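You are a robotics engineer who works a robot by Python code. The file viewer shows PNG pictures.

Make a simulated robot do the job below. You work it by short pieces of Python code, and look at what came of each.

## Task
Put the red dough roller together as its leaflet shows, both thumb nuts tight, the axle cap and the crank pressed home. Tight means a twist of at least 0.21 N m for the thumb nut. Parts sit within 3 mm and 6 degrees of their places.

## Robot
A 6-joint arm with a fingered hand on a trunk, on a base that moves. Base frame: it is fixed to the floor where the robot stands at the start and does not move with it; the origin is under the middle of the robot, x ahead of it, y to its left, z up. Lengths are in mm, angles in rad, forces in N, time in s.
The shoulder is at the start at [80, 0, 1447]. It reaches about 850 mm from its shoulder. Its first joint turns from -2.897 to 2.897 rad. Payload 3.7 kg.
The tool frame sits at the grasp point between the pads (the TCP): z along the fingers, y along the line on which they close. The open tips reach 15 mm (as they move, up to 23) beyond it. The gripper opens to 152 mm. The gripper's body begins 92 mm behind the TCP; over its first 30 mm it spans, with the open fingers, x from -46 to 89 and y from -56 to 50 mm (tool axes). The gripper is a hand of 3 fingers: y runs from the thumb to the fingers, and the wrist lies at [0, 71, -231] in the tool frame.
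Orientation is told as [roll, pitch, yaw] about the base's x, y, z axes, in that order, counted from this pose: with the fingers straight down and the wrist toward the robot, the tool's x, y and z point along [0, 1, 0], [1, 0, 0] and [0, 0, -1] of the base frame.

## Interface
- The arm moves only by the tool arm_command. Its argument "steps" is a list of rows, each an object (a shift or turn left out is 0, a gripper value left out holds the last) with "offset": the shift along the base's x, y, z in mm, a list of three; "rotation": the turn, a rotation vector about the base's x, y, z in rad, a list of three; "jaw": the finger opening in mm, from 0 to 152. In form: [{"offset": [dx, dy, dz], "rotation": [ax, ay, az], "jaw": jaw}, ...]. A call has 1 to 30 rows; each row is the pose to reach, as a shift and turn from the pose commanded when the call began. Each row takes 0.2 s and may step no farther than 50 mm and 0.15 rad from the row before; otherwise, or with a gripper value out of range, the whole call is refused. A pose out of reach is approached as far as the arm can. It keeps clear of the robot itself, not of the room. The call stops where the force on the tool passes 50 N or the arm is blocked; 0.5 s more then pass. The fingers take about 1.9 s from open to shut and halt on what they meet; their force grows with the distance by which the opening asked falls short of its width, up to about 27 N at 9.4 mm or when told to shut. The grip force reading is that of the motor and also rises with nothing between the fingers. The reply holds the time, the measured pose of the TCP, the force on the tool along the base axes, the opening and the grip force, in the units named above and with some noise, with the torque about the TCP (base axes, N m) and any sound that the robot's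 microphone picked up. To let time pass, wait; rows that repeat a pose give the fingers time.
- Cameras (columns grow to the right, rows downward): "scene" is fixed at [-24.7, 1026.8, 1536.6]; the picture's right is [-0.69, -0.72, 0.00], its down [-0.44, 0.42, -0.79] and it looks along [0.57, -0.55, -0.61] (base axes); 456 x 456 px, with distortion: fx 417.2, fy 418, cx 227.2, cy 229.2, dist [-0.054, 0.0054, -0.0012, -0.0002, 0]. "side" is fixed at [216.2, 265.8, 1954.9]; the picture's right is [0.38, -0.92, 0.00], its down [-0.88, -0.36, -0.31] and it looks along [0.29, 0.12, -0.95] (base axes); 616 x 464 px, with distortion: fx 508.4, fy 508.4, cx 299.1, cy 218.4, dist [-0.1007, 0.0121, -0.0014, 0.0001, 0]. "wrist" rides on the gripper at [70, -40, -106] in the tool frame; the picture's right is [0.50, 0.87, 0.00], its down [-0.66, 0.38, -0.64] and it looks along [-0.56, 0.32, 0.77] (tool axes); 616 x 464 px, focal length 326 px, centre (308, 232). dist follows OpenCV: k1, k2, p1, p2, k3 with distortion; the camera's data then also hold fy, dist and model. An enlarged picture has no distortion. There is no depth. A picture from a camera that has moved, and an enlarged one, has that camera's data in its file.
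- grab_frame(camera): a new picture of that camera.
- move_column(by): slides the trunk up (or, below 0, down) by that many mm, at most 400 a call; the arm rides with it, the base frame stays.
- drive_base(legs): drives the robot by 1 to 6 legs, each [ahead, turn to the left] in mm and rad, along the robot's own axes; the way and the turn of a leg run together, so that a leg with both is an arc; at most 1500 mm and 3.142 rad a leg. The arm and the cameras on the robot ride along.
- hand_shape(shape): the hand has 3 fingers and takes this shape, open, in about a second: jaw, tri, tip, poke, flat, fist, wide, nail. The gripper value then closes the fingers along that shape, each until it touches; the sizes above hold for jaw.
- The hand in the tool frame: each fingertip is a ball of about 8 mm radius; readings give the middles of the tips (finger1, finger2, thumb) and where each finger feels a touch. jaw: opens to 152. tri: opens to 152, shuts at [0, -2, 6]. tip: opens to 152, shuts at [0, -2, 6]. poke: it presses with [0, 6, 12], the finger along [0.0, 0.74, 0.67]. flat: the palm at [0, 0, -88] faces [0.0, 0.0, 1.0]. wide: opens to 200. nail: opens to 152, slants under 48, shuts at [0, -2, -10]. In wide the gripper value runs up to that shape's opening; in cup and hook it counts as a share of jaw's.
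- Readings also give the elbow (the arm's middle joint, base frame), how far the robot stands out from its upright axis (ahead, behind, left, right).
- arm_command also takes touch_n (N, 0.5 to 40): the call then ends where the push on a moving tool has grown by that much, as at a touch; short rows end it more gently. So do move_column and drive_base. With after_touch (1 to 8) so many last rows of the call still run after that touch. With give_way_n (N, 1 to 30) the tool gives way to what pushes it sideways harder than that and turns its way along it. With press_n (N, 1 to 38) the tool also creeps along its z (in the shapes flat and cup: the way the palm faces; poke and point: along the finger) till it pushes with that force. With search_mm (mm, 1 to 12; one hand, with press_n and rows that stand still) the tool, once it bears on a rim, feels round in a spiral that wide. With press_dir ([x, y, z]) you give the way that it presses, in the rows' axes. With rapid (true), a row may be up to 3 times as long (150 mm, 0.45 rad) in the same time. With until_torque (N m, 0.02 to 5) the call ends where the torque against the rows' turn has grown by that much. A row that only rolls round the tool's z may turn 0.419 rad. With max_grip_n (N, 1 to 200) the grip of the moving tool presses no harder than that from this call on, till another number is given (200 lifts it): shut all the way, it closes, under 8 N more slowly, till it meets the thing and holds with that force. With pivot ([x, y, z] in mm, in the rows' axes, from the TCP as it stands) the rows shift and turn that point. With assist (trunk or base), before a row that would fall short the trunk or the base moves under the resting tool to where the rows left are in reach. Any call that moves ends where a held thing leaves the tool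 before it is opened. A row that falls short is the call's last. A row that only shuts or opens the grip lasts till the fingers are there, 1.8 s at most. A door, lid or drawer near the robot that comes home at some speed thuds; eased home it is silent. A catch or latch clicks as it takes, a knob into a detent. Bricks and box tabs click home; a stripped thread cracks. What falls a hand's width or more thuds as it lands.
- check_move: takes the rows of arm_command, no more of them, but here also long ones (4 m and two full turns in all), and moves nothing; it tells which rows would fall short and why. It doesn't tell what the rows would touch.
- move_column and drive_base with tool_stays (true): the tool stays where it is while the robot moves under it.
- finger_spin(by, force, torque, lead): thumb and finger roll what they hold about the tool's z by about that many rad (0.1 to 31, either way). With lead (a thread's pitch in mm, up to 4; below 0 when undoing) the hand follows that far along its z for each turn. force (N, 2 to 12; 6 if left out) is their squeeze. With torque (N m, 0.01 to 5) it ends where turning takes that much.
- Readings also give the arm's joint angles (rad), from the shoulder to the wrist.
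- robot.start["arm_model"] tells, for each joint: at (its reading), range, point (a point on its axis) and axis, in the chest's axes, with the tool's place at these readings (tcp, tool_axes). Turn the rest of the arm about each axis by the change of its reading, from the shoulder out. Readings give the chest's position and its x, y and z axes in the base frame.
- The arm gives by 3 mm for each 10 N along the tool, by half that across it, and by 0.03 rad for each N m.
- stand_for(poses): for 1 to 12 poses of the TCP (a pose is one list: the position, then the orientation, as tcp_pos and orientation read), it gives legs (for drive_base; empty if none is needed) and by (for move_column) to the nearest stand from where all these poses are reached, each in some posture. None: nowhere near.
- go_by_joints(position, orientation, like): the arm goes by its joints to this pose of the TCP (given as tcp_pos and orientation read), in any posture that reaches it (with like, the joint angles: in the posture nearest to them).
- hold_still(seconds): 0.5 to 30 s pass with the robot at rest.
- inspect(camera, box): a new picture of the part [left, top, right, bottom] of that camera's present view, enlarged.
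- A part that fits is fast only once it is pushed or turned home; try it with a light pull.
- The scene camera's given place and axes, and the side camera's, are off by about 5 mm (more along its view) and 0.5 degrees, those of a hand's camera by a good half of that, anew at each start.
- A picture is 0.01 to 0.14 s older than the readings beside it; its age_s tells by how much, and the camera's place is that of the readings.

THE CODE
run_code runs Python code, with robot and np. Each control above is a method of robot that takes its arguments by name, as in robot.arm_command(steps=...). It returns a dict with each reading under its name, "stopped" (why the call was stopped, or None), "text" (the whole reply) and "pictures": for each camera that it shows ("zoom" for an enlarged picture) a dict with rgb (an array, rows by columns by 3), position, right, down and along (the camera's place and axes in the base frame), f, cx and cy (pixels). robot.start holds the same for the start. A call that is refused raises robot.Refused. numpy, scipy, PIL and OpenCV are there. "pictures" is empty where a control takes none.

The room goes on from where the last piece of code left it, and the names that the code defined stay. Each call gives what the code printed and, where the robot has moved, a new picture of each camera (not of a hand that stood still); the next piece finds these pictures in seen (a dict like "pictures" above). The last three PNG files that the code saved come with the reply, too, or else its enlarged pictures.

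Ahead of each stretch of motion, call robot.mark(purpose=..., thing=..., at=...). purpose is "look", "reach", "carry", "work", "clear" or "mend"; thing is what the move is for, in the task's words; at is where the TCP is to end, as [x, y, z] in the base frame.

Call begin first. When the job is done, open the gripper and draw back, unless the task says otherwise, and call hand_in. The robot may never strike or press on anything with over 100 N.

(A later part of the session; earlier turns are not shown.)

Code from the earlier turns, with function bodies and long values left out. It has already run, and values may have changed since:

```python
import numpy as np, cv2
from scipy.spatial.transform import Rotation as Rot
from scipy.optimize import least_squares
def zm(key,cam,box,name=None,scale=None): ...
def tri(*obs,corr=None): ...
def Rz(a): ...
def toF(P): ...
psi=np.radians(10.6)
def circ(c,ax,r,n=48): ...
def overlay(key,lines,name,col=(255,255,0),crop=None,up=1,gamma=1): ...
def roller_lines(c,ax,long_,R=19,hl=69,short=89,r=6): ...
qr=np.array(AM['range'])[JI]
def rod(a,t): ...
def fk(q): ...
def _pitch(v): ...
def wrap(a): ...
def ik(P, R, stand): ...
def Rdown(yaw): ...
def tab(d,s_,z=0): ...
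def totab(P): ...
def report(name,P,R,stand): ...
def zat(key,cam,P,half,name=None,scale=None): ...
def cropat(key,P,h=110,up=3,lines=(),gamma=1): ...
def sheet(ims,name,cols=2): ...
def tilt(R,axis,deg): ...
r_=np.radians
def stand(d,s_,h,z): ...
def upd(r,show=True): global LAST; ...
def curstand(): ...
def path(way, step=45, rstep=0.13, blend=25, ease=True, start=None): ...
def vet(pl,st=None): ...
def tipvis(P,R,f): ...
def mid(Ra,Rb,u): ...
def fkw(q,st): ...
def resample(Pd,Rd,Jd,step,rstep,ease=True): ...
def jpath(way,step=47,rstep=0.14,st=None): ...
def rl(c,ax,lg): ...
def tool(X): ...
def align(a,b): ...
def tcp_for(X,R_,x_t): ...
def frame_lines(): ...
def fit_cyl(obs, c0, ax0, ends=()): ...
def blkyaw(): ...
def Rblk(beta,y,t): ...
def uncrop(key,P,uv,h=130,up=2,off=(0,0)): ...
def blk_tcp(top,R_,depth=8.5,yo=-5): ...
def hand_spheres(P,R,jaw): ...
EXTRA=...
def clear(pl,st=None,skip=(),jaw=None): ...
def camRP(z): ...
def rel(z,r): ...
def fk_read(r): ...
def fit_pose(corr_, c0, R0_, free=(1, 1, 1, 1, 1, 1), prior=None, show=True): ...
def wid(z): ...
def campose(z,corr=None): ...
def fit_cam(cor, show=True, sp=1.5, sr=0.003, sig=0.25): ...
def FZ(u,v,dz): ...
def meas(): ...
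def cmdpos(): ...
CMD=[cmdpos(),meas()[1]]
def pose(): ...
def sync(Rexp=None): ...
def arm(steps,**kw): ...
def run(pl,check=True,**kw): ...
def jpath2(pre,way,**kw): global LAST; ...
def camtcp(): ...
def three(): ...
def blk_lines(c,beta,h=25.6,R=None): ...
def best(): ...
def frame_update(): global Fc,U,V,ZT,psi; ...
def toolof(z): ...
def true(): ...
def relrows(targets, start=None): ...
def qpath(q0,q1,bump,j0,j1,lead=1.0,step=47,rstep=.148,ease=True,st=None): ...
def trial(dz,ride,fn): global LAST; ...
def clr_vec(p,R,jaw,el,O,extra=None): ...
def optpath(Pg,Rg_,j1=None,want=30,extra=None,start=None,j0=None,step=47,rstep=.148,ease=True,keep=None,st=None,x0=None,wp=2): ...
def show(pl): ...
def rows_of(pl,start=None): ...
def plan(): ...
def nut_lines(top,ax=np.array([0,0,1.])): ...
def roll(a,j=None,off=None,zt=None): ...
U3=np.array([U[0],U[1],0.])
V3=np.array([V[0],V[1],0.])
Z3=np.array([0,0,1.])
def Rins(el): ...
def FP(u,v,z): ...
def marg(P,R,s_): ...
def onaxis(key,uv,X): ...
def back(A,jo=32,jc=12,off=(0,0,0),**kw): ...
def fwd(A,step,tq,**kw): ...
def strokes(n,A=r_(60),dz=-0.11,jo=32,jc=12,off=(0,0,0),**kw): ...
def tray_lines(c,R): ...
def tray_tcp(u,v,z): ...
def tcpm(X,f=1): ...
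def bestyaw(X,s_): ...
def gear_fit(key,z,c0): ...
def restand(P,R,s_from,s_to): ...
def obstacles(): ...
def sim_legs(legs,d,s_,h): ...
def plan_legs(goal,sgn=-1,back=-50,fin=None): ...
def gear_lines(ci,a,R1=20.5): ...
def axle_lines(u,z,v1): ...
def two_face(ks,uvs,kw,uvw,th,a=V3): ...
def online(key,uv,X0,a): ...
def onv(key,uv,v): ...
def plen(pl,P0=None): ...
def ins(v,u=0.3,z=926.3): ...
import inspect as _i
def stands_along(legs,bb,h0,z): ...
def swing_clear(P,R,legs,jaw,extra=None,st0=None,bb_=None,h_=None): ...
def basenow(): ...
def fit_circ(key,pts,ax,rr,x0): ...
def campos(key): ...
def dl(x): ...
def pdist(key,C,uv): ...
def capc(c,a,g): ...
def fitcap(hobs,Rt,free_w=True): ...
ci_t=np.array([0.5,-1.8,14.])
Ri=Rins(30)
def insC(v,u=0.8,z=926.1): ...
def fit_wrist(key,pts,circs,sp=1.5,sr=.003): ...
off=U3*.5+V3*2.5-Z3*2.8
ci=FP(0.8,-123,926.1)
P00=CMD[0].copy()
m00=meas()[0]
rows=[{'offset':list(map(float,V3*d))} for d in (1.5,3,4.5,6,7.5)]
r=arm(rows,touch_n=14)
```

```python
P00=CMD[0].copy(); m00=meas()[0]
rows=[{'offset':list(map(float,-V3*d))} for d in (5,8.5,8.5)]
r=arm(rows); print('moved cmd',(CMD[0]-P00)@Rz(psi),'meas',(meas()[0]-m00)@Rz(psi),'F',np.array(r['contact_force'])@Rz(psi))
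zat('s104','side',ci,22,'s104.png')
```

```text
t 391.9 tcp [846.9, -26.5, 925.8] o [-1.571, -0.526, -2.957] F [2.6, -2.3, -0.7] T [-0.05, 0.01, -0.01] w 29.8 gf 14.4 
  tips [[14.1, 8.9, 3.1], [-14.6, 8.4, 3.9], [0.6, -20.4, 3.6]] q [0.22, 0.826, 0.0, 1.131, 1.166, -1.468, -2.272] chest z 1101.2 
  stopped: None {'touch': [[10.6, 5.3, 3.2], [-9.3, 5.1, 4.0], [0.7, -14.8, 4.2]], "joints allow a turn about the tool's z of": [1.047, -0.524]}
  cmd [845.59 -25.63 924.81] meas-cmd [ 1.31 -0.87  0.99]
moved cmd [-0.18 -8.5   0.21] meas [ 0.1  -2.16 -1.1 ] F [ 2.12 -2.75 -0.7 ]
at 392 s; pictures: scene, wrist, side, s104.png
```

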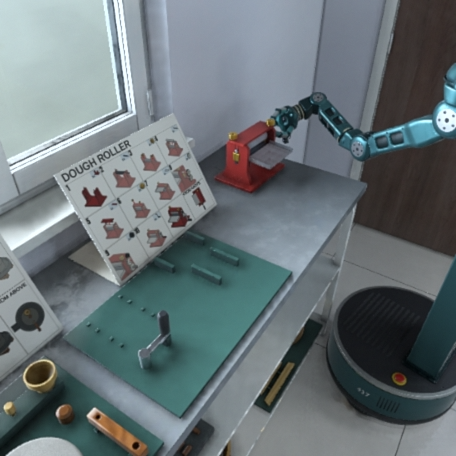

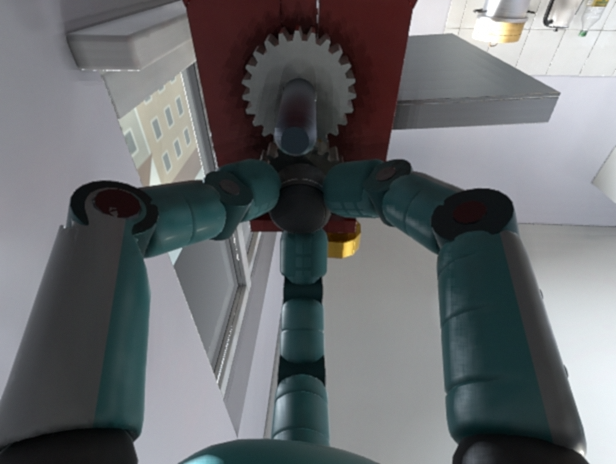

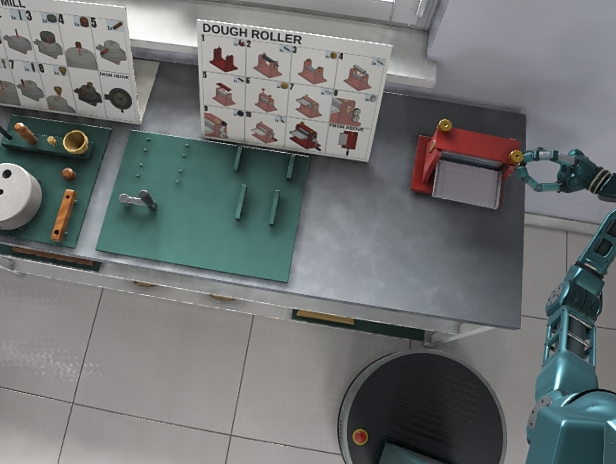

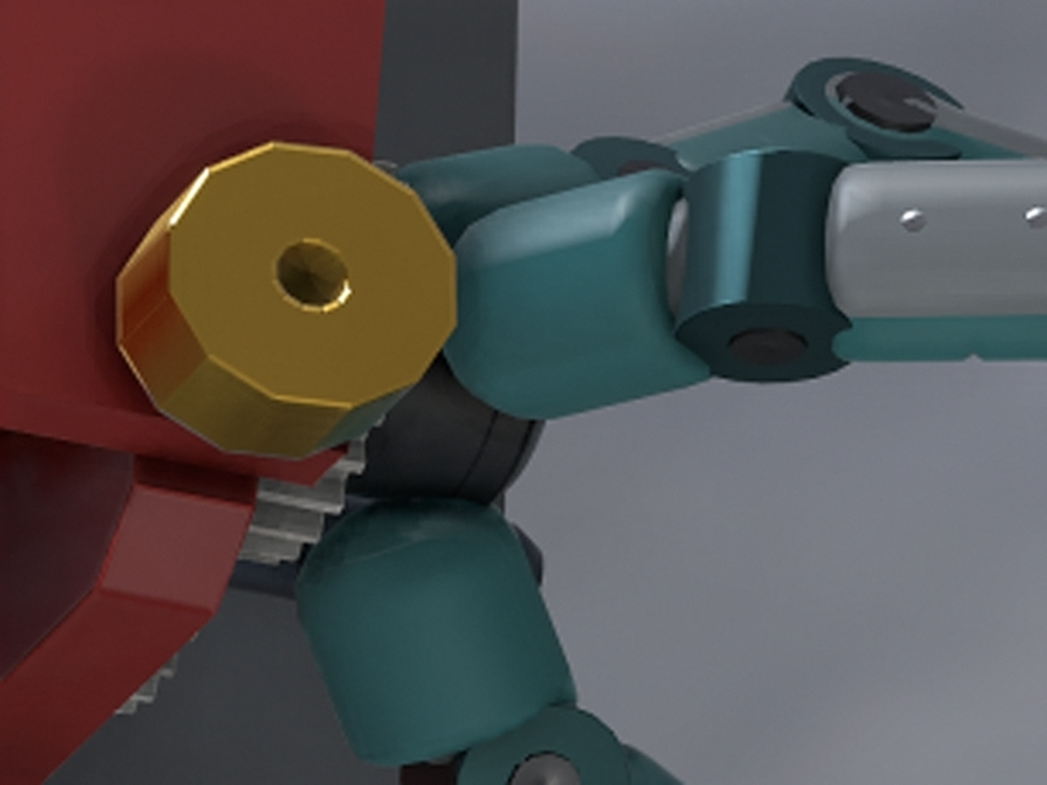

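```python
P00=CMD[0].copy(); m00=meas()[0]
rows=[{'offset':list(map(float,-V3*d))} for d in (2,4.5)]
r=arm(rows,touch_n=7); print('moved cmd',(CMD[0]-P00)@Rz(psi),'meas',(meas()[0]-m00)@Rz(psi),'F',np.array(r['contact_force'])@Rz(psi))
zat('s105','side',ci,22,'s105.png')
```

```text
t 392.8 tcp [846.7, -27.2, 926.4] o [-1.574, -0.528, -2.954] F [0.8, 2.2, 0.8] T [0.04, -0.02, 0.0] w 28.9 gf 14.1 
  tips [[14.7, 8.9, 4.2], [-14.6, 8.4, 3.9], [0.6, -20.4, 3.6]] q [0.223, 0.829, 0.0, 1.119, 1.173, -1.47, -2.281] chest z 1102.9 
  stopped: None {'touch': [[11.0, 4.4, 4.2], [-8.8, 5.4, 4.4], [1.0, -14.8, 4.1]], "joints allow a turn about the tool's z of": [1.047, -0.524]}
  cmd [846.49 -30.04 924.98] meas-cmd [0.21 2.84 1.42]
moved cmd [ 0.07 -4.5   0.16] meas [-0.33 -0.65  0.6 ] F [1.2  2.01 0.8 ]
at 393 s; pictures: scene, wrist, side, s105.png
```

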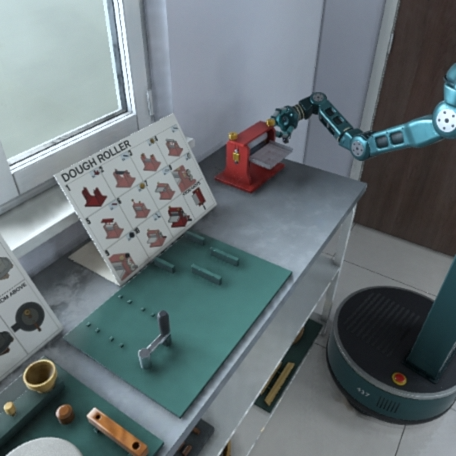

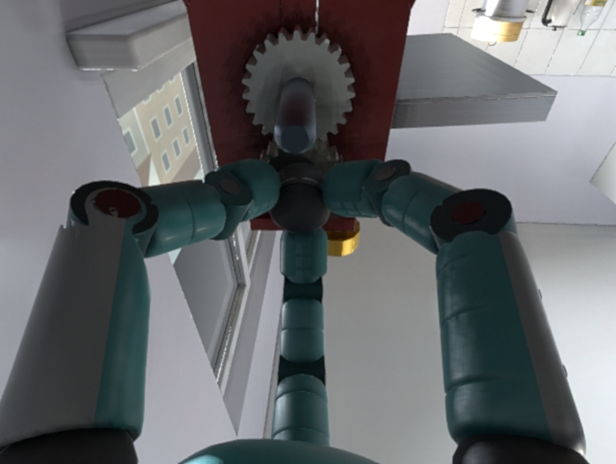

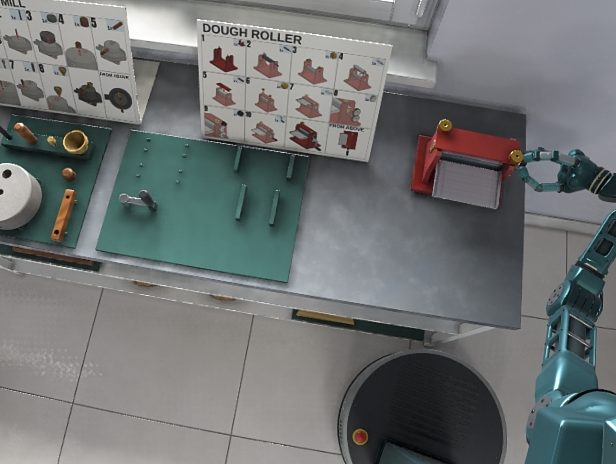

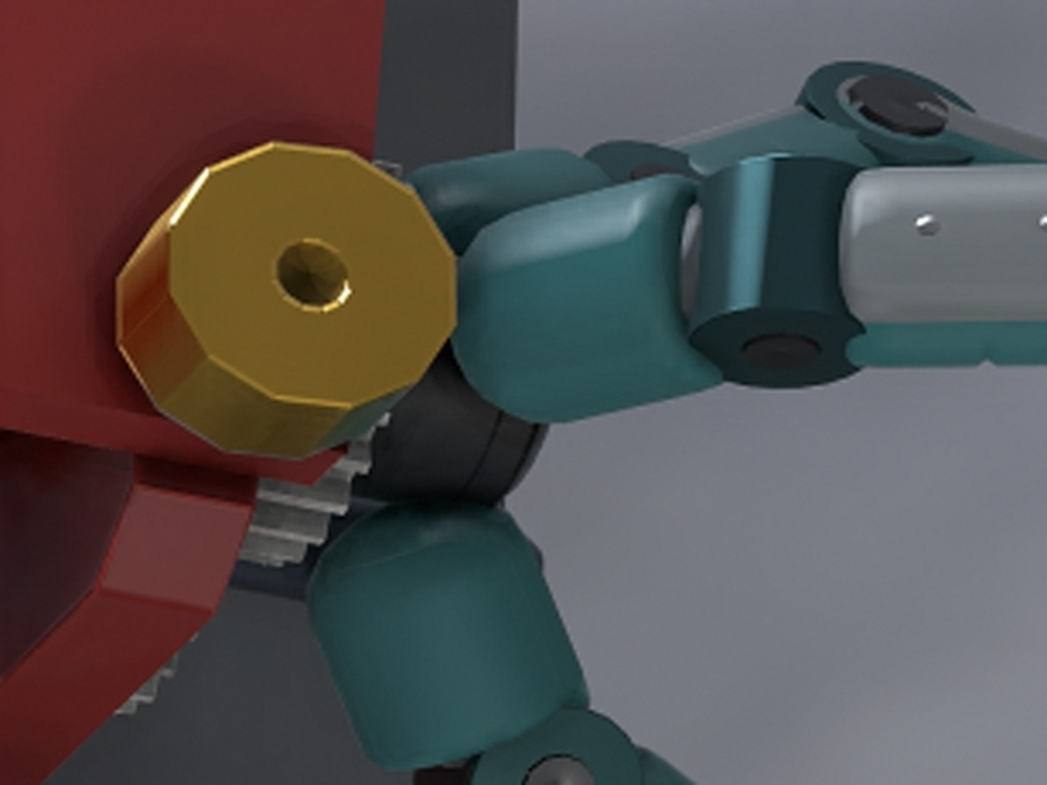

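```python
P1=CMD[0]-V3*32
robot.mark(purpose='clear',thing='axle cap',at=[float(a) for a in P1])
r=arm([{'jaw':44.0},{'offset':list(map(float,-V3*10))},{'offset':list(map(float,-V3*32))}])
zm('w106','wrist',[190,0,410,250],'w106.png')
zat('s106','side',ci,22,'s106.png')
zat('s107','side',np.array([443,768,860.]),28,'s107.png')
```

```text
t 394.9 tcp [851.7, -61.2, 924.4] o [-1.571, -0.526, -2.955] F [0.2, 0.0, -0.6] T [0.02, -0.02, 0.0] w 43.3 gf 0.0 
  tips [[24.9, 15.4, 6.1], [-25.7, 15.1, 6.2], [0.5, -30.2, 5.8]] q [0.283, 0.874, 0.0, 1.025, 1.197, -1.501, -2.349] chest z 1102.9 
  stopped: None {"joints allow a turn about the tool's z of": [0.873, -0.524]}
  cmd [853.02 -61.46 924.93] meas-cmd [-1.32  0.26 -0.53]
at 395 s; pictures: scene, wrist, side, w106.png, s106.png, s107.png
```

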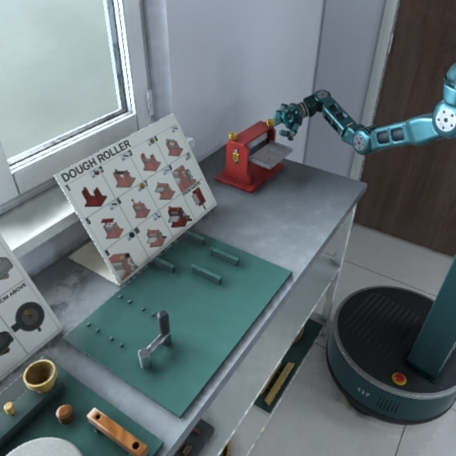

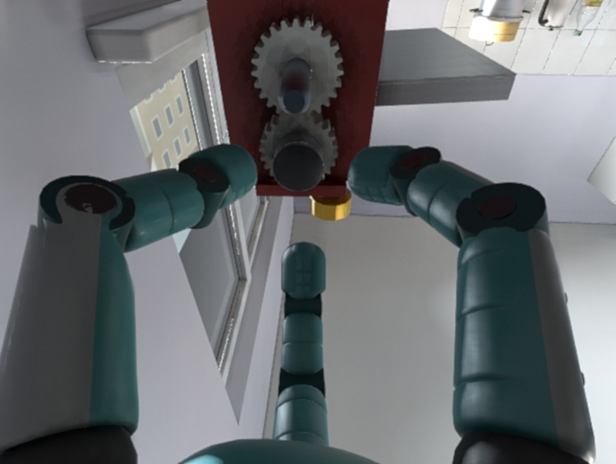

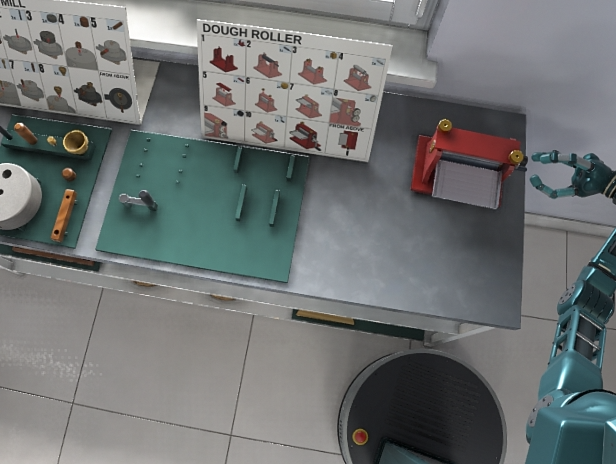

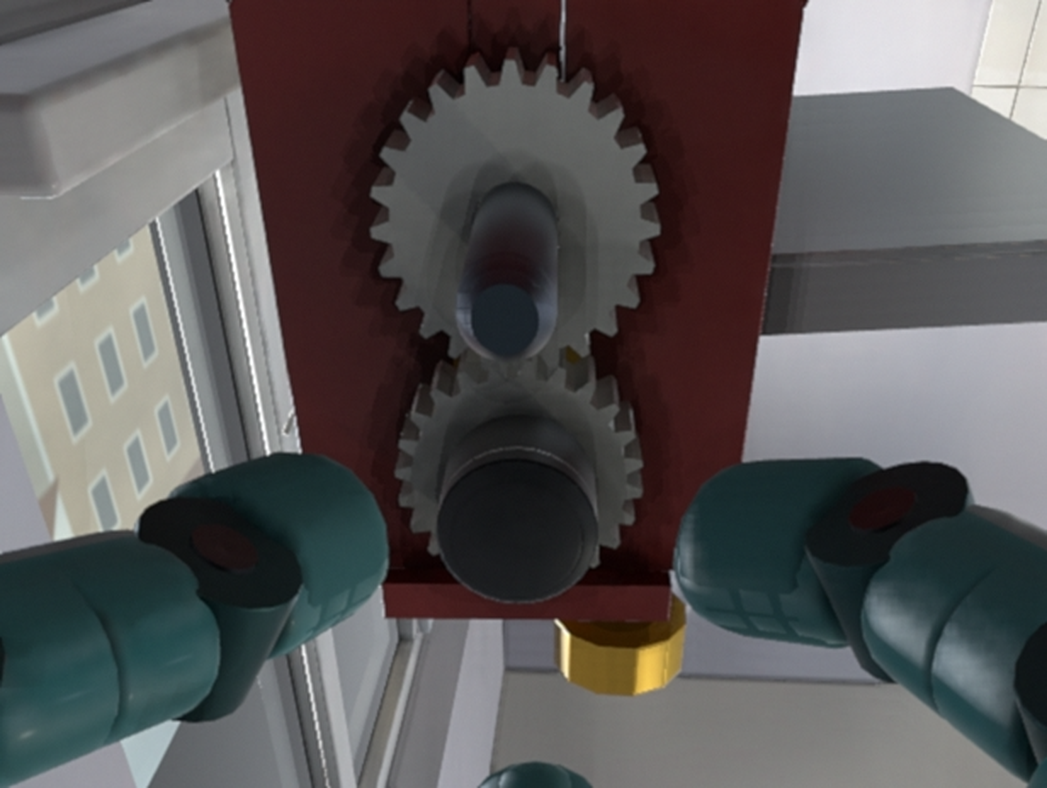

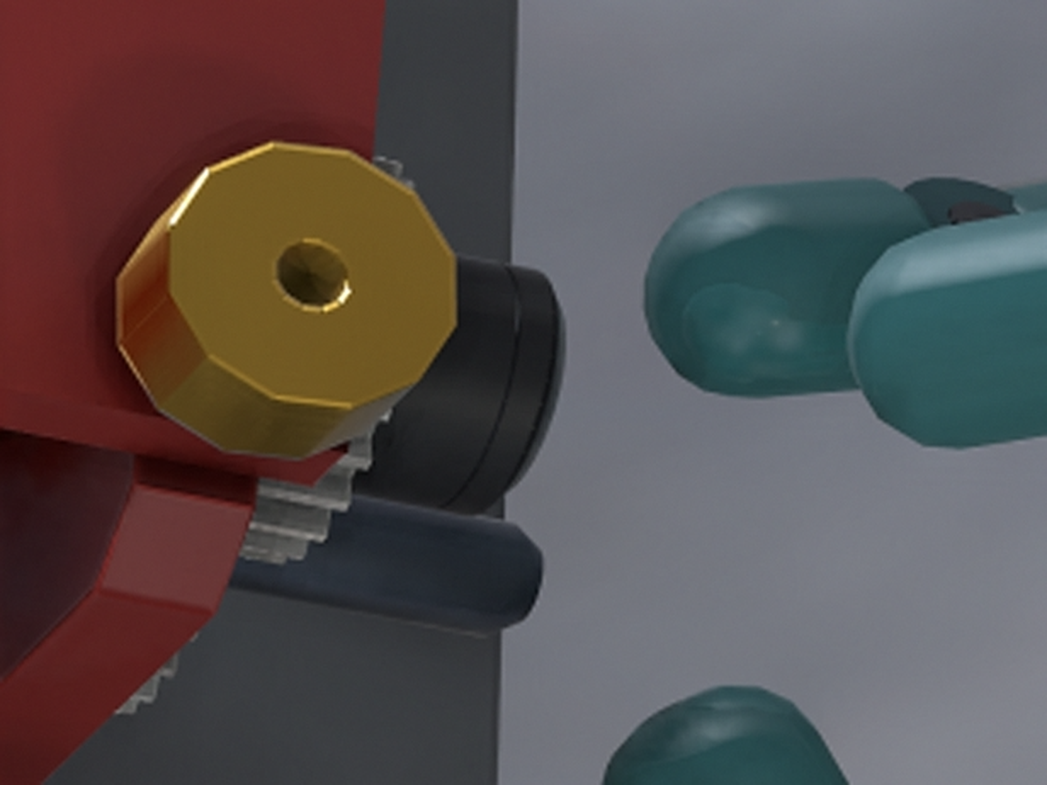

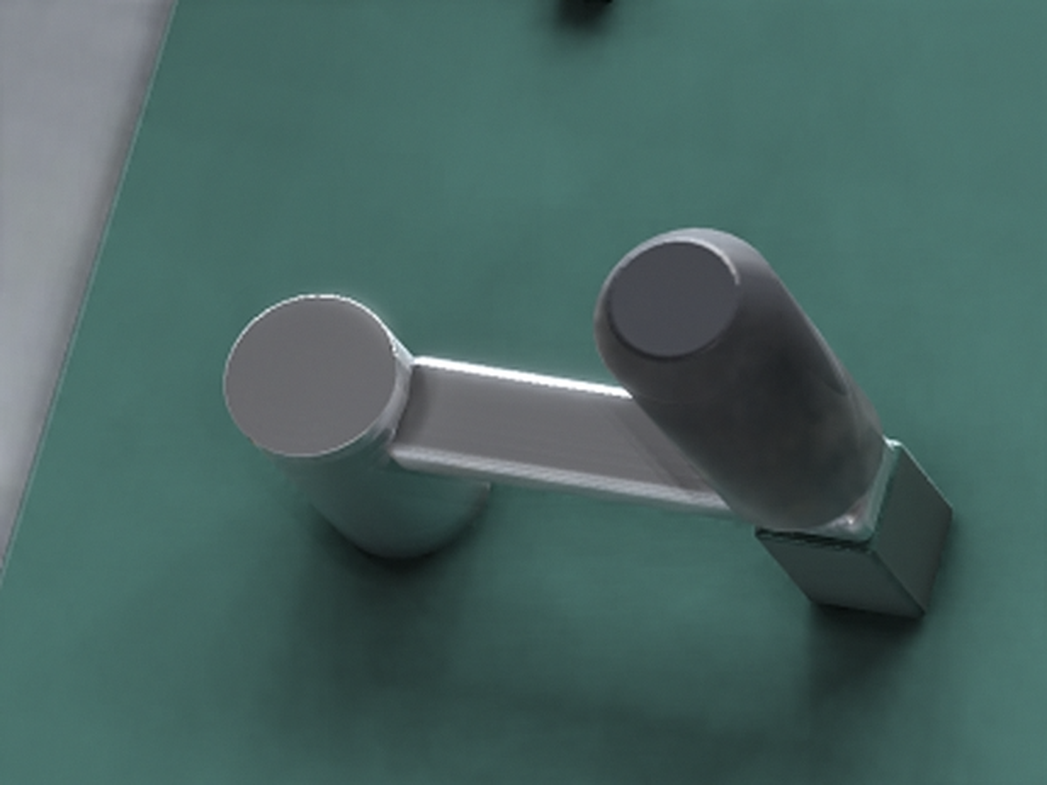

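```python
zat('c107','scene',np.array([443,768,860.]),36,'c107.png')
zm('s108','side',[245,112,365,162],'s108.png',scale=2.2)
zm('c108','scene',[135,180,215,260],'c108.png')
```

```text
at 395 s; pictures: c107.png, s108.png, c108.png
```

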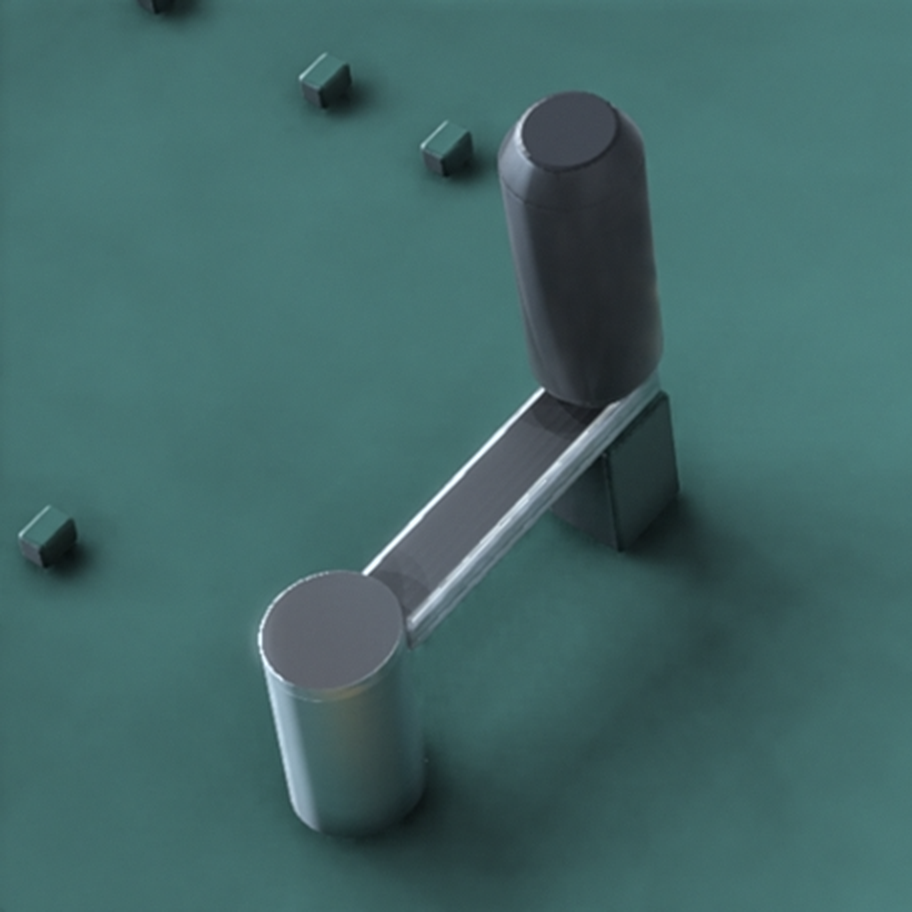

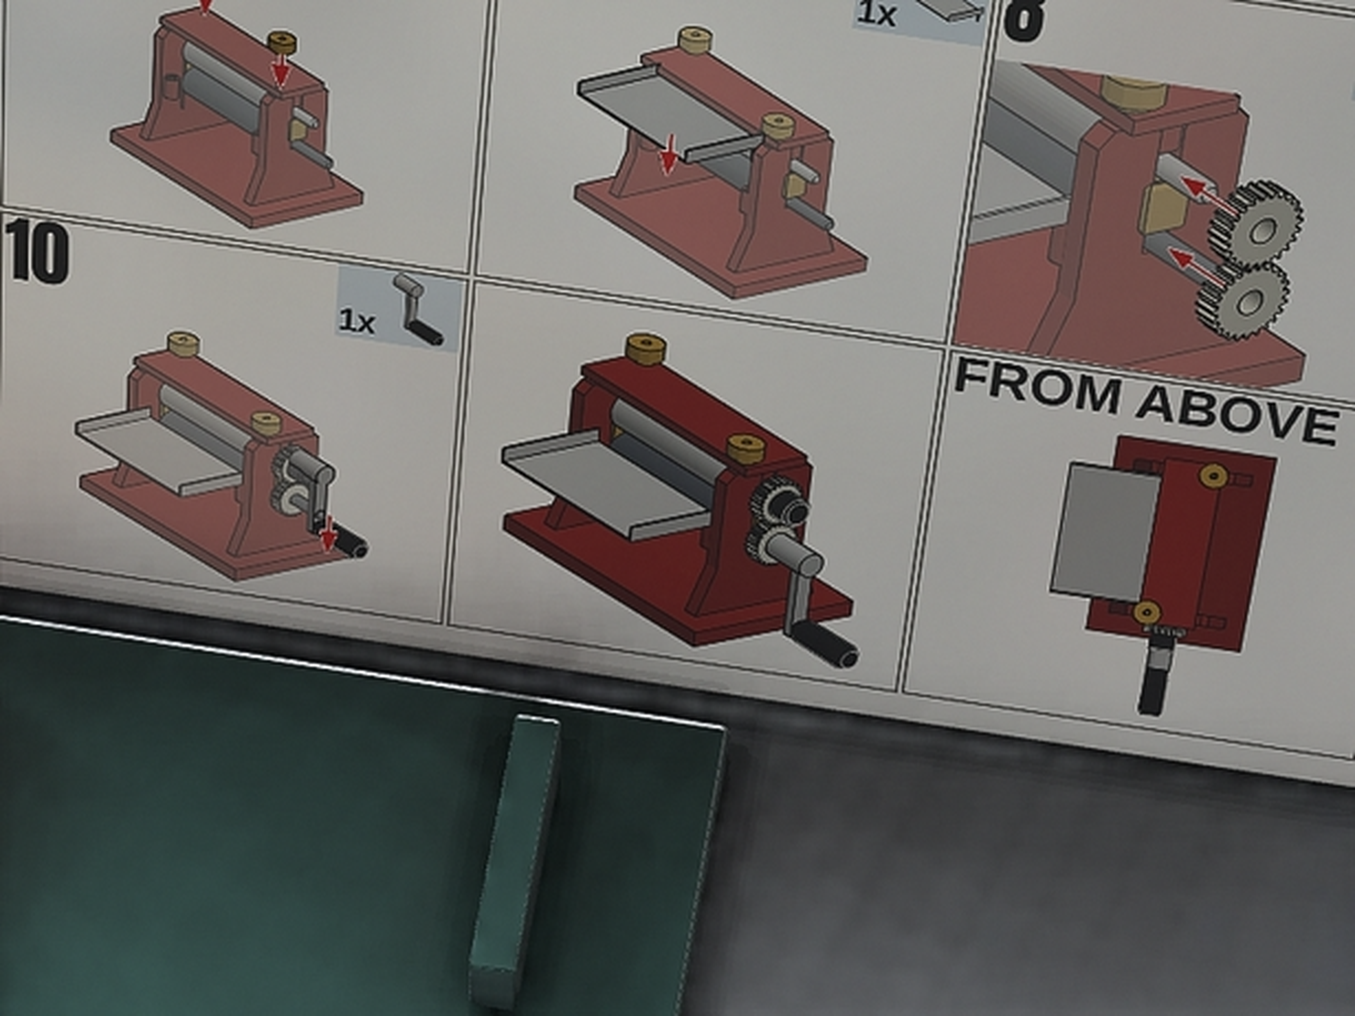

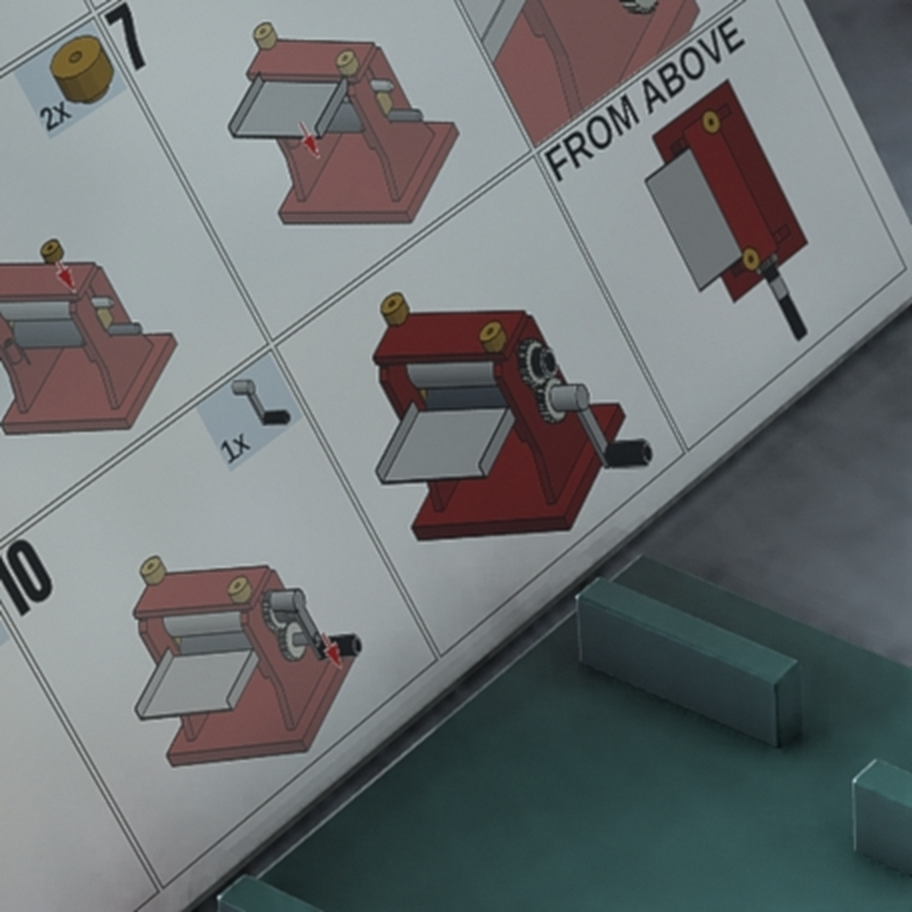

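```python
hT=tri(('s107',(311,376)),('c107',(332,629))); dT=tri(('s107',(673,298)),('c107',(569,130))); print(hT,dT)
hT=hT[0]; dT=dT[0]; e_arm=(dT-hT)*[1,1,0]; La=np.linalg.norm(e_arm); e_arm/=La; n_arm=np.cross(Z3,e_arm); print('arm length',La,'dir',np.degrees(np.arctan2(e_arm[1],e_arm[0])))
def fitc(obs,c0,r0,free):
    def res(x):
        c=c0.copy(); c[2]=x[0]; return [pdist(k,circ(c,Z3,x[1],96),uv) for k,p in obs.items() for uv in p]
    s=least_squares(res,[c0[2],r0]); print(s.x,np.round(s.fun,1)); return s.x
fitc({'s107':[(224,385),(397,365),(320,295),(302,457)],'c107':[(259,635),(405,622),(335,571),(330,688)]},hT,11,0)
fitc({'s107':[(400,557),(488,495),(340,530)],'c107':[(355,835),(293,805),(424,775),(400,820)]},np.r_[hT[:2],811],11,0)
fitc({'s107':[(608,305),(739,292),(680,240),(668,357)],'c107':[(521,135),(617,125),(570,92),(569,169)]},dT,8,0)
fitc({'s107':[(595,325),(710,229),(665,404)],'c107':[(499,165),(645,150),(560,208)]},dT-[0,0,5],12,0)
fitc({'s107':[(800,531),(880,470)],'c107':[(590,406),(662,350),(540,380)]},np.r_[dT[:2],846],12,0)
def crank_lines(h,e,a,g):
    # h: hub top centre, a: from the hub's top toward its mouth, e: along the arm
    n=np.cross(a,e); L=[circ(h,a,g['rh']),circ(h+a*g['lh'],a,g['rh']),circ(h+a*g['lh'],a,6.5)]
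    d=h+e*g['La']; L+=[circ(d-a*g['hd'],a,8),circ(d-a*(g['hd']-5),a,g['rd']),circ(d+a*g['a0'],a,g['rd'])]
    for t in (g['a0'],g['a1']):
        L.append(np.array([h+a*t+e*x+n*y for x,y in ((8,-g['w']),(g['Le'],-g['w']),(g['Le'],g['w']),(8,g['w']))]))
    return L
gK=dict(rh=11,lh=hT[2]-811.4,La=La,hd=dT[2]-hT[2],rd=11,a0=4,a1=10,w=7,Le=La+7)
for k in ('s107','c107'): overlay(k,crank_lines(hT,e_arm,-Z3,gK),'o_%s.png'%k)
```

```text
(array([436.13, 799.18, 850.56]), [0.0, 0.0]) (array([450.75, 736.95, 905.39]), [0.19, 0.19])
arm length 63.922151357361855 dir -76.7843652036103
[850.63  11.  ] [-0.2 -0.7  0.1 -0.1  1.2  1.6 -1.3 -0.8]
[811.73  10.83] [ 0.1  0.7  0.1 -0.6  2.1 -3.6  0.9]
[905.34   7.72] [ 1.4  1.7  0.3 -2.3 -2.5 -0.4  0.2  1.5]
[899.76  11.38] [-2.1  1.1  1.3 -0.4  1.6 -1.6]
[850.19  10.43] [-0.5  1.   0.1  0.8 -1.6]
at 395 s; pictures: o_s107.png, o_c107.png
```

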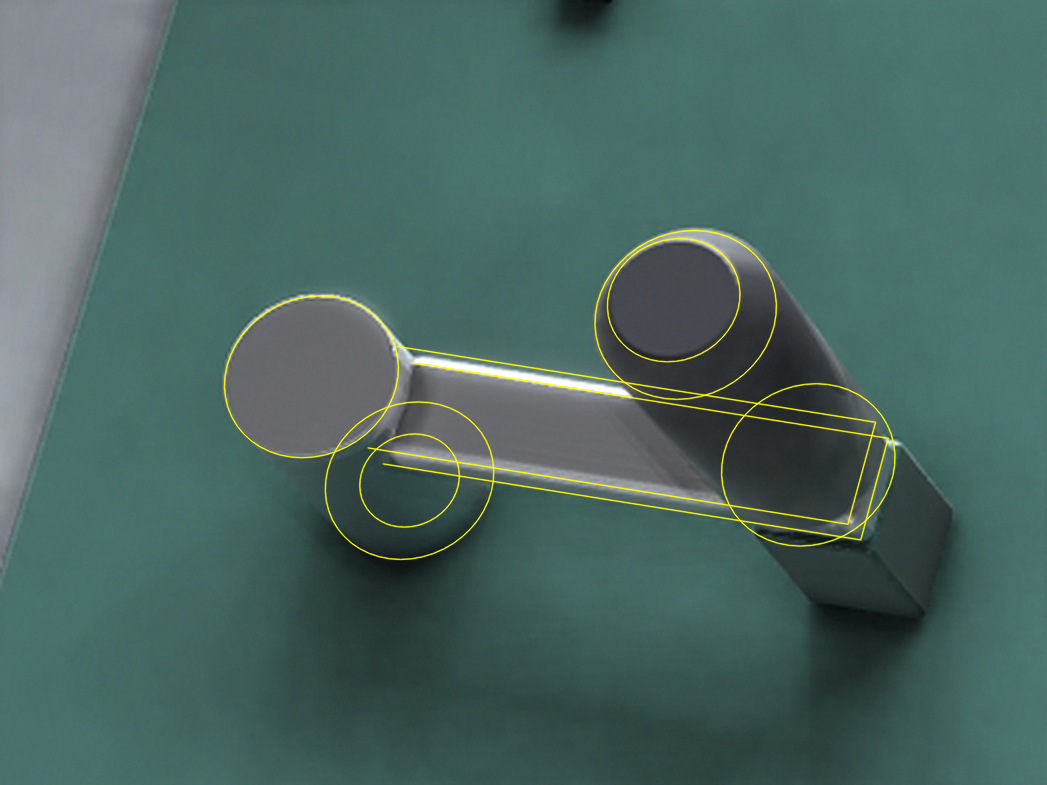

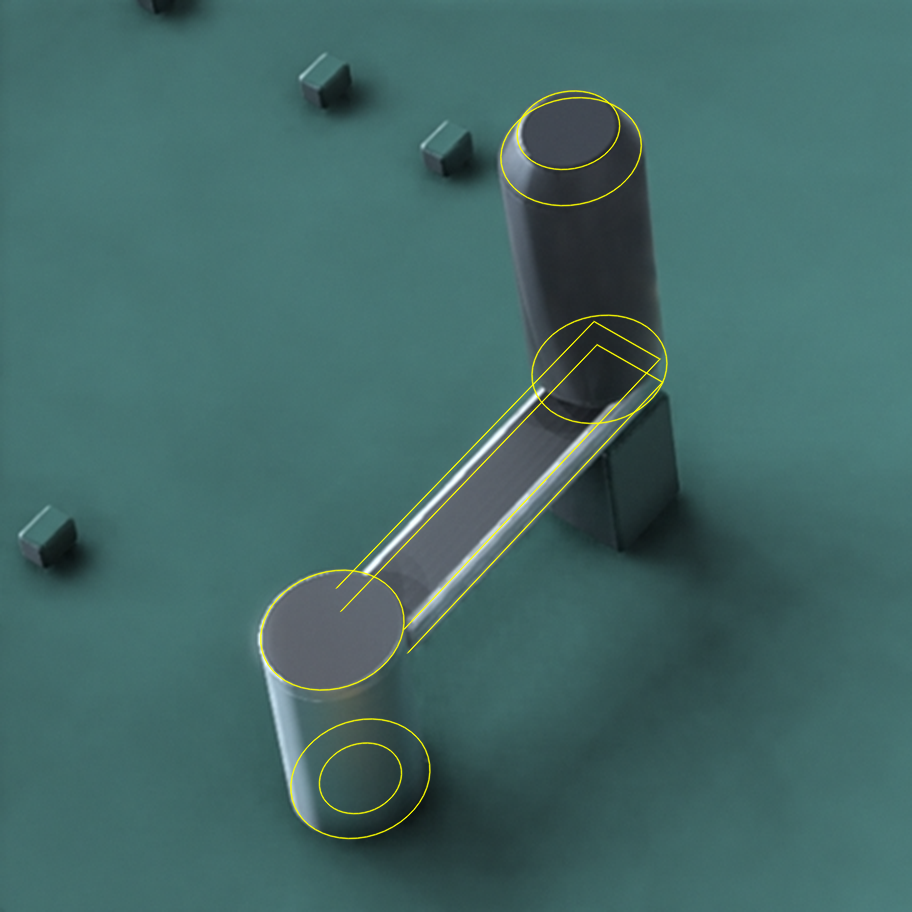

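```python
gK=dict(rh=11,lh=39,La=63.9,hd=54.8,rd=11.4,a0=4.5,a1=10.5,w=6.5,Le=70.5)
EXTRA['capUp']=(FP(0.8,-113.5,926.1),Rz(psi),[12.4,10,12.4])
bb,h0=basenow(); cs=curstand(); print(bb,h0,cs)
yawK=np.degrees(np.arctan2(e_arm[1],e_arm[0]))-120; Rk=Rdown(r_(yawK)); print(yawK, Rk@np.array([np.cos(r_(-30)),np.sin(r_(-30)),0]))
Pk=np.r_[hT[:2],845]
for s_ in (50,100,150,200,250,300,350):
    for h in (40,60,75,90):
        d=-max(280,304*np.sin(r_(h))+2); st=stand(d,s_,h,cs[3]); out=[]
        for z in (845,930,1030):
            o,D=ik(np.r_[hT[:2],z],Rk,st)
            out.append('D%.0f '%D+(' '.join('m%.2f J7 %.2f J6 %.2f'%(m,q[5],q[4]) for q,m,el in o[:1]) if o else '-'))
        print(s_,h,out)
print(qr)
```

```text
[-286.66 -216.9 ] -11.122760378502873 (227.8, -169.9, np.float64(0.03650933775892772), 1102.9)
-196.78436520361032 [ 0.23 -0.97  0.  ]
50 40 ['D681 -', 'D683 -', 'D699 -']
50 60 ['D675 -', 'D677 -', 'D693 -']
50 75 ['D685 -', 'D687 -', 'D703 -']
50 90 ['D700 -', 'D702 -', 'D717 -']
100 40 ['D637 -', 'D639 -', 'D655 -']
100 60 ['D632 -', 'D634 -', 'D650 -']
100 75 ['D643 -', 'D645 -', 'D662 -']
100 90 ['D659 -', 'D661 -', 'D677 -']
150 40 ['D593 m0.18 J7 -1.79 J6 -1.82', 'D595 m0.09 J7 -1.88 J6 -1.91', 'D613 -']
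150 60 ['D589 m0.19 J7 -1.85 J6 -1.82', 'D591 m0.10 J7 -1.94 J6 -1.91', 'D609 -']
150 75 ['D602 m0.33 J7 -1.80 J6 -1.68', 'D604 m0.25 J7 -1.87 J6 -1.76', 'D622 -']
150 90 ['D619 -', 'D621 -', 'D638 -']
200 40 ['D550 m0.03 J7 -2.00 J6 -1.98', 'D553 m-0.07 J7 -2.12 J6 -2.08', 'D572 m-0.12 J7 -2.19 J6 -2.13']
200 60 ['D548 m0.05 J7 -2.05 J6 -1.96', 'D550 m-0.05 J7 -2.16 J6 -2.06', 'D569 m-0.11 J7 -2.23 J6 -2.11']
200 75 ['D563 m0.14 J7 -2.03 J6 -1.87', 'D565 m0.03 J7 -2.14 J6 -1.97', 'D584 m-0.01 J7 -2.18 J6 -2.02']
200 90 ['D581 m0.24 J7 -2.00 J6 -1.77', 'D583 m0.14 J7 -2.09 J6 -1.87', 'D601 m0.14 J7 -2.09 J6 -1.87']
250 40 ['D509 m-0.05 J7 -2.17 J6 -2.06', 'D512 m-0.16 J7 -2.30 J6 -2.17', 'D532 m-0.23 J7 -2.41 J6 -2.23']
250 60 ['D508 m-0.03 J7 -2.20 J6 -2.04', 'D511 m-0.14 J7 -2.33 J6 -2.14', 'D531 m-0.21 J7 -2.44 J6 -2.21']
250 75 ['D525 m0.05 J7 -2.19 J6 -1.96', 'D527 m-0.06 J7 -2.31 J6 -2.07', 'D547 m-0.13 J7 -2.39 J6 -2.14']
250 90 ['D545 m0.13 J7 -2.16 J6 -1.88', 'D547 m0.02 J7 -2.27 J6 -1.99', 'D566 m-0.04 J7 -2.33 J6 -2.05']
300 40 ['D470 m-0.11 J7 -2.31 J6 -2.12', 'D473 m-0.22 J7 -2.47 J6 -2.23', 'D495 m-0.29 J7 -2.61 J6 -2.30']
300 60 ['D471 m-0.08 J7 -2.34 J6 -2.09', 'D473 m-0.20 J7 -2.49 J6 -2.20', 'D495 m-0.27 J7 -2.62 J6 -2.28']
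300 75 ['D489 m-0.01 J7 -2.32 J6 -2.02', 'D492 m-0.13 J7 -2.46 J6 -2.13', 'D513 m-0.20 J7 -2.56 J6 -2.21']
300 90 ['D511 m0.07 J7 -2.30 J6 -1.94', 'D513 m-0.05 J7 -2.41 J6 -2.06', 'D534 m-0.13 J7 -2.50 J6 -2.13']
350 40 ['D433 m-0.15 J7 -2.44 J6 -2.16', 'D436 m-0.27 J7 -2.63 J6 -2.27', 'D460 m-0.34 J7 -2.79 J6 -2.35']
350 60 ['D435 m-0.12 J7 -2.46 J6 -2.13', 'D438 m-0.24 J7 -2.64 J6 -2.25', 'D462 m-0.32 J7 -2.79 J6 -2.33']
350 75 ['D457 m-0.05 J7 -2.44 J6 -2.06', 'D459 m-0.17 J7 -2.59 J6 -2.18', 'D482 m-0.26 J7 -2.72 J6 -2.27']
350 90 ['D480 m0.02 J7 -2.42 J6 -1.98', 'D482 m-0.10 J7 -2.54 J6 -2.11', 'D504 m-0.19 J7 -2.65 J6 -2.20']
[[-2.86  2.86]
 [-1.15  2.16]
 [ 0.03  2.57]
 [-2.86  2.86]
 [-2.01  0.96]
 [-3.    3.  ]]
at 395 s; pictures: none, as the robot has not moved
```

```python
def dl(x): return [[x[0],r_(90-h0)],[x[1],0]]
x=least_squares(lambda x: sim_legs(dl(x),bb[0],bb[1],h0)[-1,:2]-[-313,208],[-40,400]).x
legsK=[[float(a),float(b)] for a,b in dl(x)]; print(legsK, sim_legs(legsK,bb[0],bb[1],h0)[:,3].max())
stK=stands_along(legsK,bb,h0,cs[3])[-1]
report('pick',Pk,Rk,stK); report('pre',Pk+[0,0,70],Rk,stK)
def carry_pose(PA,RA,stA,PB,RB,stB,legs,bb_,h_,jaw,extra=None,want=30,mj=.14):
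    qa=ik(PA,RA,stA)[0][0][0]; qb=ik(PB,RB,stB)[0][0][0]; O=obstacles(); sts=stands_along(legs,bb_,h_,stA[3])
    sts=[stA]+sts
    def ev(q):
        p,R,Pj,_=fk(q); cl=[]
        for st in sts:
            C=np.array([st[0],st[1],st[3]]); Rb=Rz(st[2]); cl.append(clr_vec(C+Rb@p,Rb@R,jaw,C+Rb@Pj[2],O,extra))
        return np.min(cl,axis=0)
    def res(q):
        pa,Ra=fkw(q,stA)[:2]; pb,Rb=fkw(q,stB)[:2]; lo=qr[:,0].copy(); lo[2]=.7
        return np.r_[(pa-PA)/45,Rot.from_matrix(Ra@RA.T).as_rotvec()/.148,(pb-PB)/45,Rot.from_matrix(Rb@RB.T).as_rotvec()/.148,np.maximum(want-ev(q),0)*1.5,np.maximum(lo+mj-q,0)*200,np.maximum(q-qr[:,1]+mj,0)*200]
    q0=(qa+qb)/2; q0[1]+=.45
    s=least_squares(res,q0,x_scale=.1,max_nfev=25,ftol=1e-3); q=s.x; pa,Ra=fkw(q,stA)[:2]; pb,Rb=fkw(q,stB)[:2]
    print('q',q.round(2),'A',totab(pa).round(),'B',totab(pb).round(),'tool z',Ra[:,2].round(2),'rows',np.linalg.norm(s.fun[:3]).round(1),np.linalg.norm(s.fun[3:6]).round(1),np.linalg.norm(s.fun[6:9]).round(1),np.linalg.norm(s.fun[9:12]).round(1),'clear',ev(q).min().round())
    return pa,Ra
Pp,Rp=carry_pose(CMD[0],CMD[1],cs,Pk+[0,0,60],Rk,stK,legsK,bb,h0,44)
print(swing_clear(Pp,Rp,legsK,44))
```

```text
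[[-38.954818864332374, 1.7649251173101426], [446.5684401045248, 0.0]] -9.000000000000057
pick D=575 ('q', array([ 0.75,  1.14,  0.9 , -0.69, -1.78, -2.04]), 'm 0.23', 'el', array([-91., 531., 991.])) flip m -0.82
pre D=576 ('q', array([ 0.75,  1.26,  0.89, -0.71, -1.87, -2.12]), 'm 0.14', 'el', array([ -83.,  539., 1032.])) flip m -0.91
q [ 0.54  1.41  0.89  0.24 -1.74 -2.23] A [ 333. -556. 1032.] B [-102.  886. 1032.] tool z [ 0.31  0.58 -0.75] rows 7.1 7.4 7.7 8.0 clear 30.0
{'topplate': (48, 29), 'nutR': (46, 8), 'nutL': (30, 29)}
at 395 s; pictures: none, as the robot has not moved
```

```python
def carry2(PA,RA,stA,PB,RB,legs1,legs2,bb_,h_,jaw,extra=None,want=30,mj=.14,first=True):
    # first: legs1 run under the resting tool, legs2 carry it; else the other way round
    S1=stands_along(legs1,bb_,h_,stA[3]); e=sim_legs(legs1,bb_[0],bb_[1],h_)[-1]; S2=stands_along(legs2,e[:2],e[2],stA[3]); stM=S1[-1]; stB=S2[-1]
    rest=([stA]+S1)[::5] if first else ([stM]+S2)[::5]; move=[stM]+S2 if first else [stA]+S1
    qa=ik(PA,RA,stA)[0][0][0]; qb=ik(PB,RB,stB)[0][0][0]; O=obstacles(); lo=qr[:,0].copy(); lo[2]=.7
    def ev(q):
        p,R,Pj,_=fk(q); cl=[]
        for st in move:
            C=np.array([st[0],st[1],st[3]]); Rb=Rz(st[2]); cl.append(clr_vec(C+Rb@p,Rb@R,jaw,C+Rb@Pj[2],O,extra))
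        return np.min(cl,axis=0)
    def ends(q):
        return (fkw(q,stM)[:2],fkw(q,stB)[:2]) if first else (fkw(q,stA)[:2],fkw(q,stM)[:2])
    def lim(q):
        p,R=fkw(q,stM)[:2]; out=[]
        for st in rest:
            o,D=ik(p,R,st); out.append(min(o[0][1],(600-D)/100) if o else (600-D)/100-.1)
        return np.array(out)
    def res(q):
        (pa,Ra),(pb,Rb)=ends(q)
        return np.r_[(pa-PA)/45,Rot.from_matrix(Ra@RA.T).as_rotvec()/.148,(pb-PB)/45,Rot.from_matrix(Rb@RB.T).as_rotvec()/.148,np.maximum(want-ev(q),0)*1.5,np.maximum(mj-lim(q),0)*200]
    q0=(qa+qb)/2; q0[1]+=.45
    s=least_squares(res,q0,x_scale=.1,max_nfev=25,ftol=1e-3); q=s.x; (pa,Ra),(pb,Rb)=ends(q)
    print('q',q.round(2),'A',totab(pa).round(),'B',totab(pb).round(),'tool z',Ra[:,2].round(2),'rows',*[np.linalg.norm(s.fun[i:i+3]).round(1) for i in (0,3,6,9)],'clear',ev(q).min().round(),'lim',lim(q).round(2))
    return pa,Ra
tot=legsK[0][1]; opts={}
for deg in (30,45):
    f=r_(deg)/tot; l1=[[legsK[0][0]*f,tot*f]]; l2=[[legsK[0][0]*(1-f),tot*(1-f)],legsK[1]]
    opts[deg]=(l1,l2,carry2(CMD[0],CMD[1],cs,Pk+[0,0,60],Rk,l1,l2,bb,h0,44))
```

```text
q [ 0.69  1.42  0.89  0.19 -1.73 -2.21] A [ 406. -302. 1032.] B [  -6.  846. 1032.] tool z [ 0.1   0.63 -0.77] rows 2.9 6.5 5.7 6.8 clear 30.0 lim [0.15 0.15 0.18 0.22 0.25]
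q [ 0.68  1.41  0.9   0.18 -1.72 -2.22] A [ 402. -119. 1031.] B [  -4.  850. 1031.] tool z [-0.05  0.63 -0.78] rows 4.0 6.1 5.7 6.9 clear 30.0 lim [0.15 0.15 0.17 0.22 0.25]
at 395 s; pictures: none, as the robot has not moved
```

```python
src=_i.getsource(carry2).replace('def carry2(','def carry3(').replace('(pa-PA)/45','(pa-PA)/18').replace('(pb-PB)/45','(pb-PB)/18'); exec(src)
for deg in (36,46):
    f=r_(deg)/tot; l1=[[legsK[0][0]*f,tot*f]]; l2=[[legsK[0][0]*(1-f),tot*(1-f)],legsK[1]]
    opts[deg]=(l1,l2,carry3(CMD[0],CMD[1],cs,Pk+[0,0,60],Rk,l1,l2,bb,h0,44))
```

```text
q [ 0.75  1.41  0.91  0.17 -1.73 -2.26] A [ 403. -275. 1031.] B [  35.  822. 1031.] tool z [ 0.08  0.6  -0.8 ] rows 6.7 6.6 12.2 6.5 clear 30.0 lim [0.14 0.14 0.18 0.22 0.26]
q [ 1.    1.37  0.97  0.28 -1.67 -2.34] A [ 389. -294. 1030.] B [ 144.  734. 1030.] tool z [ 0.12  0.63 -0.76] rows 6.6 6.3 7.6 6.4 clear 30.0 lim [0.14 0.15 0.2  0.26 0.33]
at 395 s; pictures: none, as the robot has not moved
```

```python
l1,l2,(Pp,Rp)=opts[46]
l1=[[float(a),float(b)] for a,b in l1]; l2=[[float(a),float(b)] for a,b in l2]
robot.mark(purpose='reach',thing='crank',at=[float(a) for a in Pk])
pl=optpath(Pp,Rp,want=26,wp=3); show(pl)
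r=run(pl)
r=upd(robot.drive_base(legs=l1,tool_stays=True)); sync(None); print(basenow(),totab(CMD[0]),totab(meas()[0]))
bb,h0=basenow(); cs=curstand()
def dl(x): return [[x[0],r_(90-h0)],[x[1],0]]
x=least_squares(lambda x: sim_legs(dl(x),bb[0],bb[1],h0)[-1,:2]-[-313,208],[-20,400]).x
l2=[[float(a),float(b)] for a,b in dl(x)]; print(l2,swing_clear(meas()[0],CMD[1],l2,44))
```

```text
rows 8 Dmax 556 joint margin 0.14 max dq 0.16 lowest elbow [  50. -371.  920.]
clear {'axLo': (25, 0, 9), 'capUp': (26, 0, 9)}
[[ 349.  353.  360.  369.  375.  381.  387.  389.]
 [-268. -279. -282. -283. -286. -291. -294. -294.]
 [ 941.  961.  970.  979.  994. 1010. 1023. 1030.]]
t 396.9 tcp [899.2, -90.3, 1030.3] o [-0.65, -0.266, 2.622] F [0.3, 0.8, -0.4] T [-0.01, 0.0, -0.01] w 43.8 gf 0.0 
  tips [[24.9, 15.4, 6.1], [-25.7, 15.1, 6.2], [0.5, -30.2, 5.8]] q [0.103, 1.244, 0.0, 1.318, 0.229, -1.874, -2.225] chest z 1102.9 
  stopped: None {"joints allow a turn about the tool's z of": [0.349, -0.873]}
  cmd [ 900.85  -89.57 1029.88] meas-cmd [-1.65 -0.73  0.42]
t 404.4 tcp [898.6, -80.9, 1029.8] o [-0.656, -0.265, 2.649] F [-0.4, -0.3, -0.5] T [-0.03, 0.01, -0.03] w 43.8 gf 0.1 
  tips [[24.9, 15.4, 6.1], [-25.7, 15.1, 6.2], [0.5, -30.2, 5.8]] q [0.993, 1.375, 0.0, 0.96, 0.281, -1.665, -2.34] chest z 1101.4 
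  stopped: None {}
(array([-301.36, -222.99]), np.float64(35.57329992465922)) [ 388.47 -284.3  1029.66] [ 388.89 -285.45 1029.8 ]
[[-26.44425934488563, 0.9499251173101425], [453.6322550166079, 0.0]] {'topplate': (44, 9), 'nutR': (32, 9), 'nutL': (31, 29)}
at 404 s; pictures: scene, wrist, side
```

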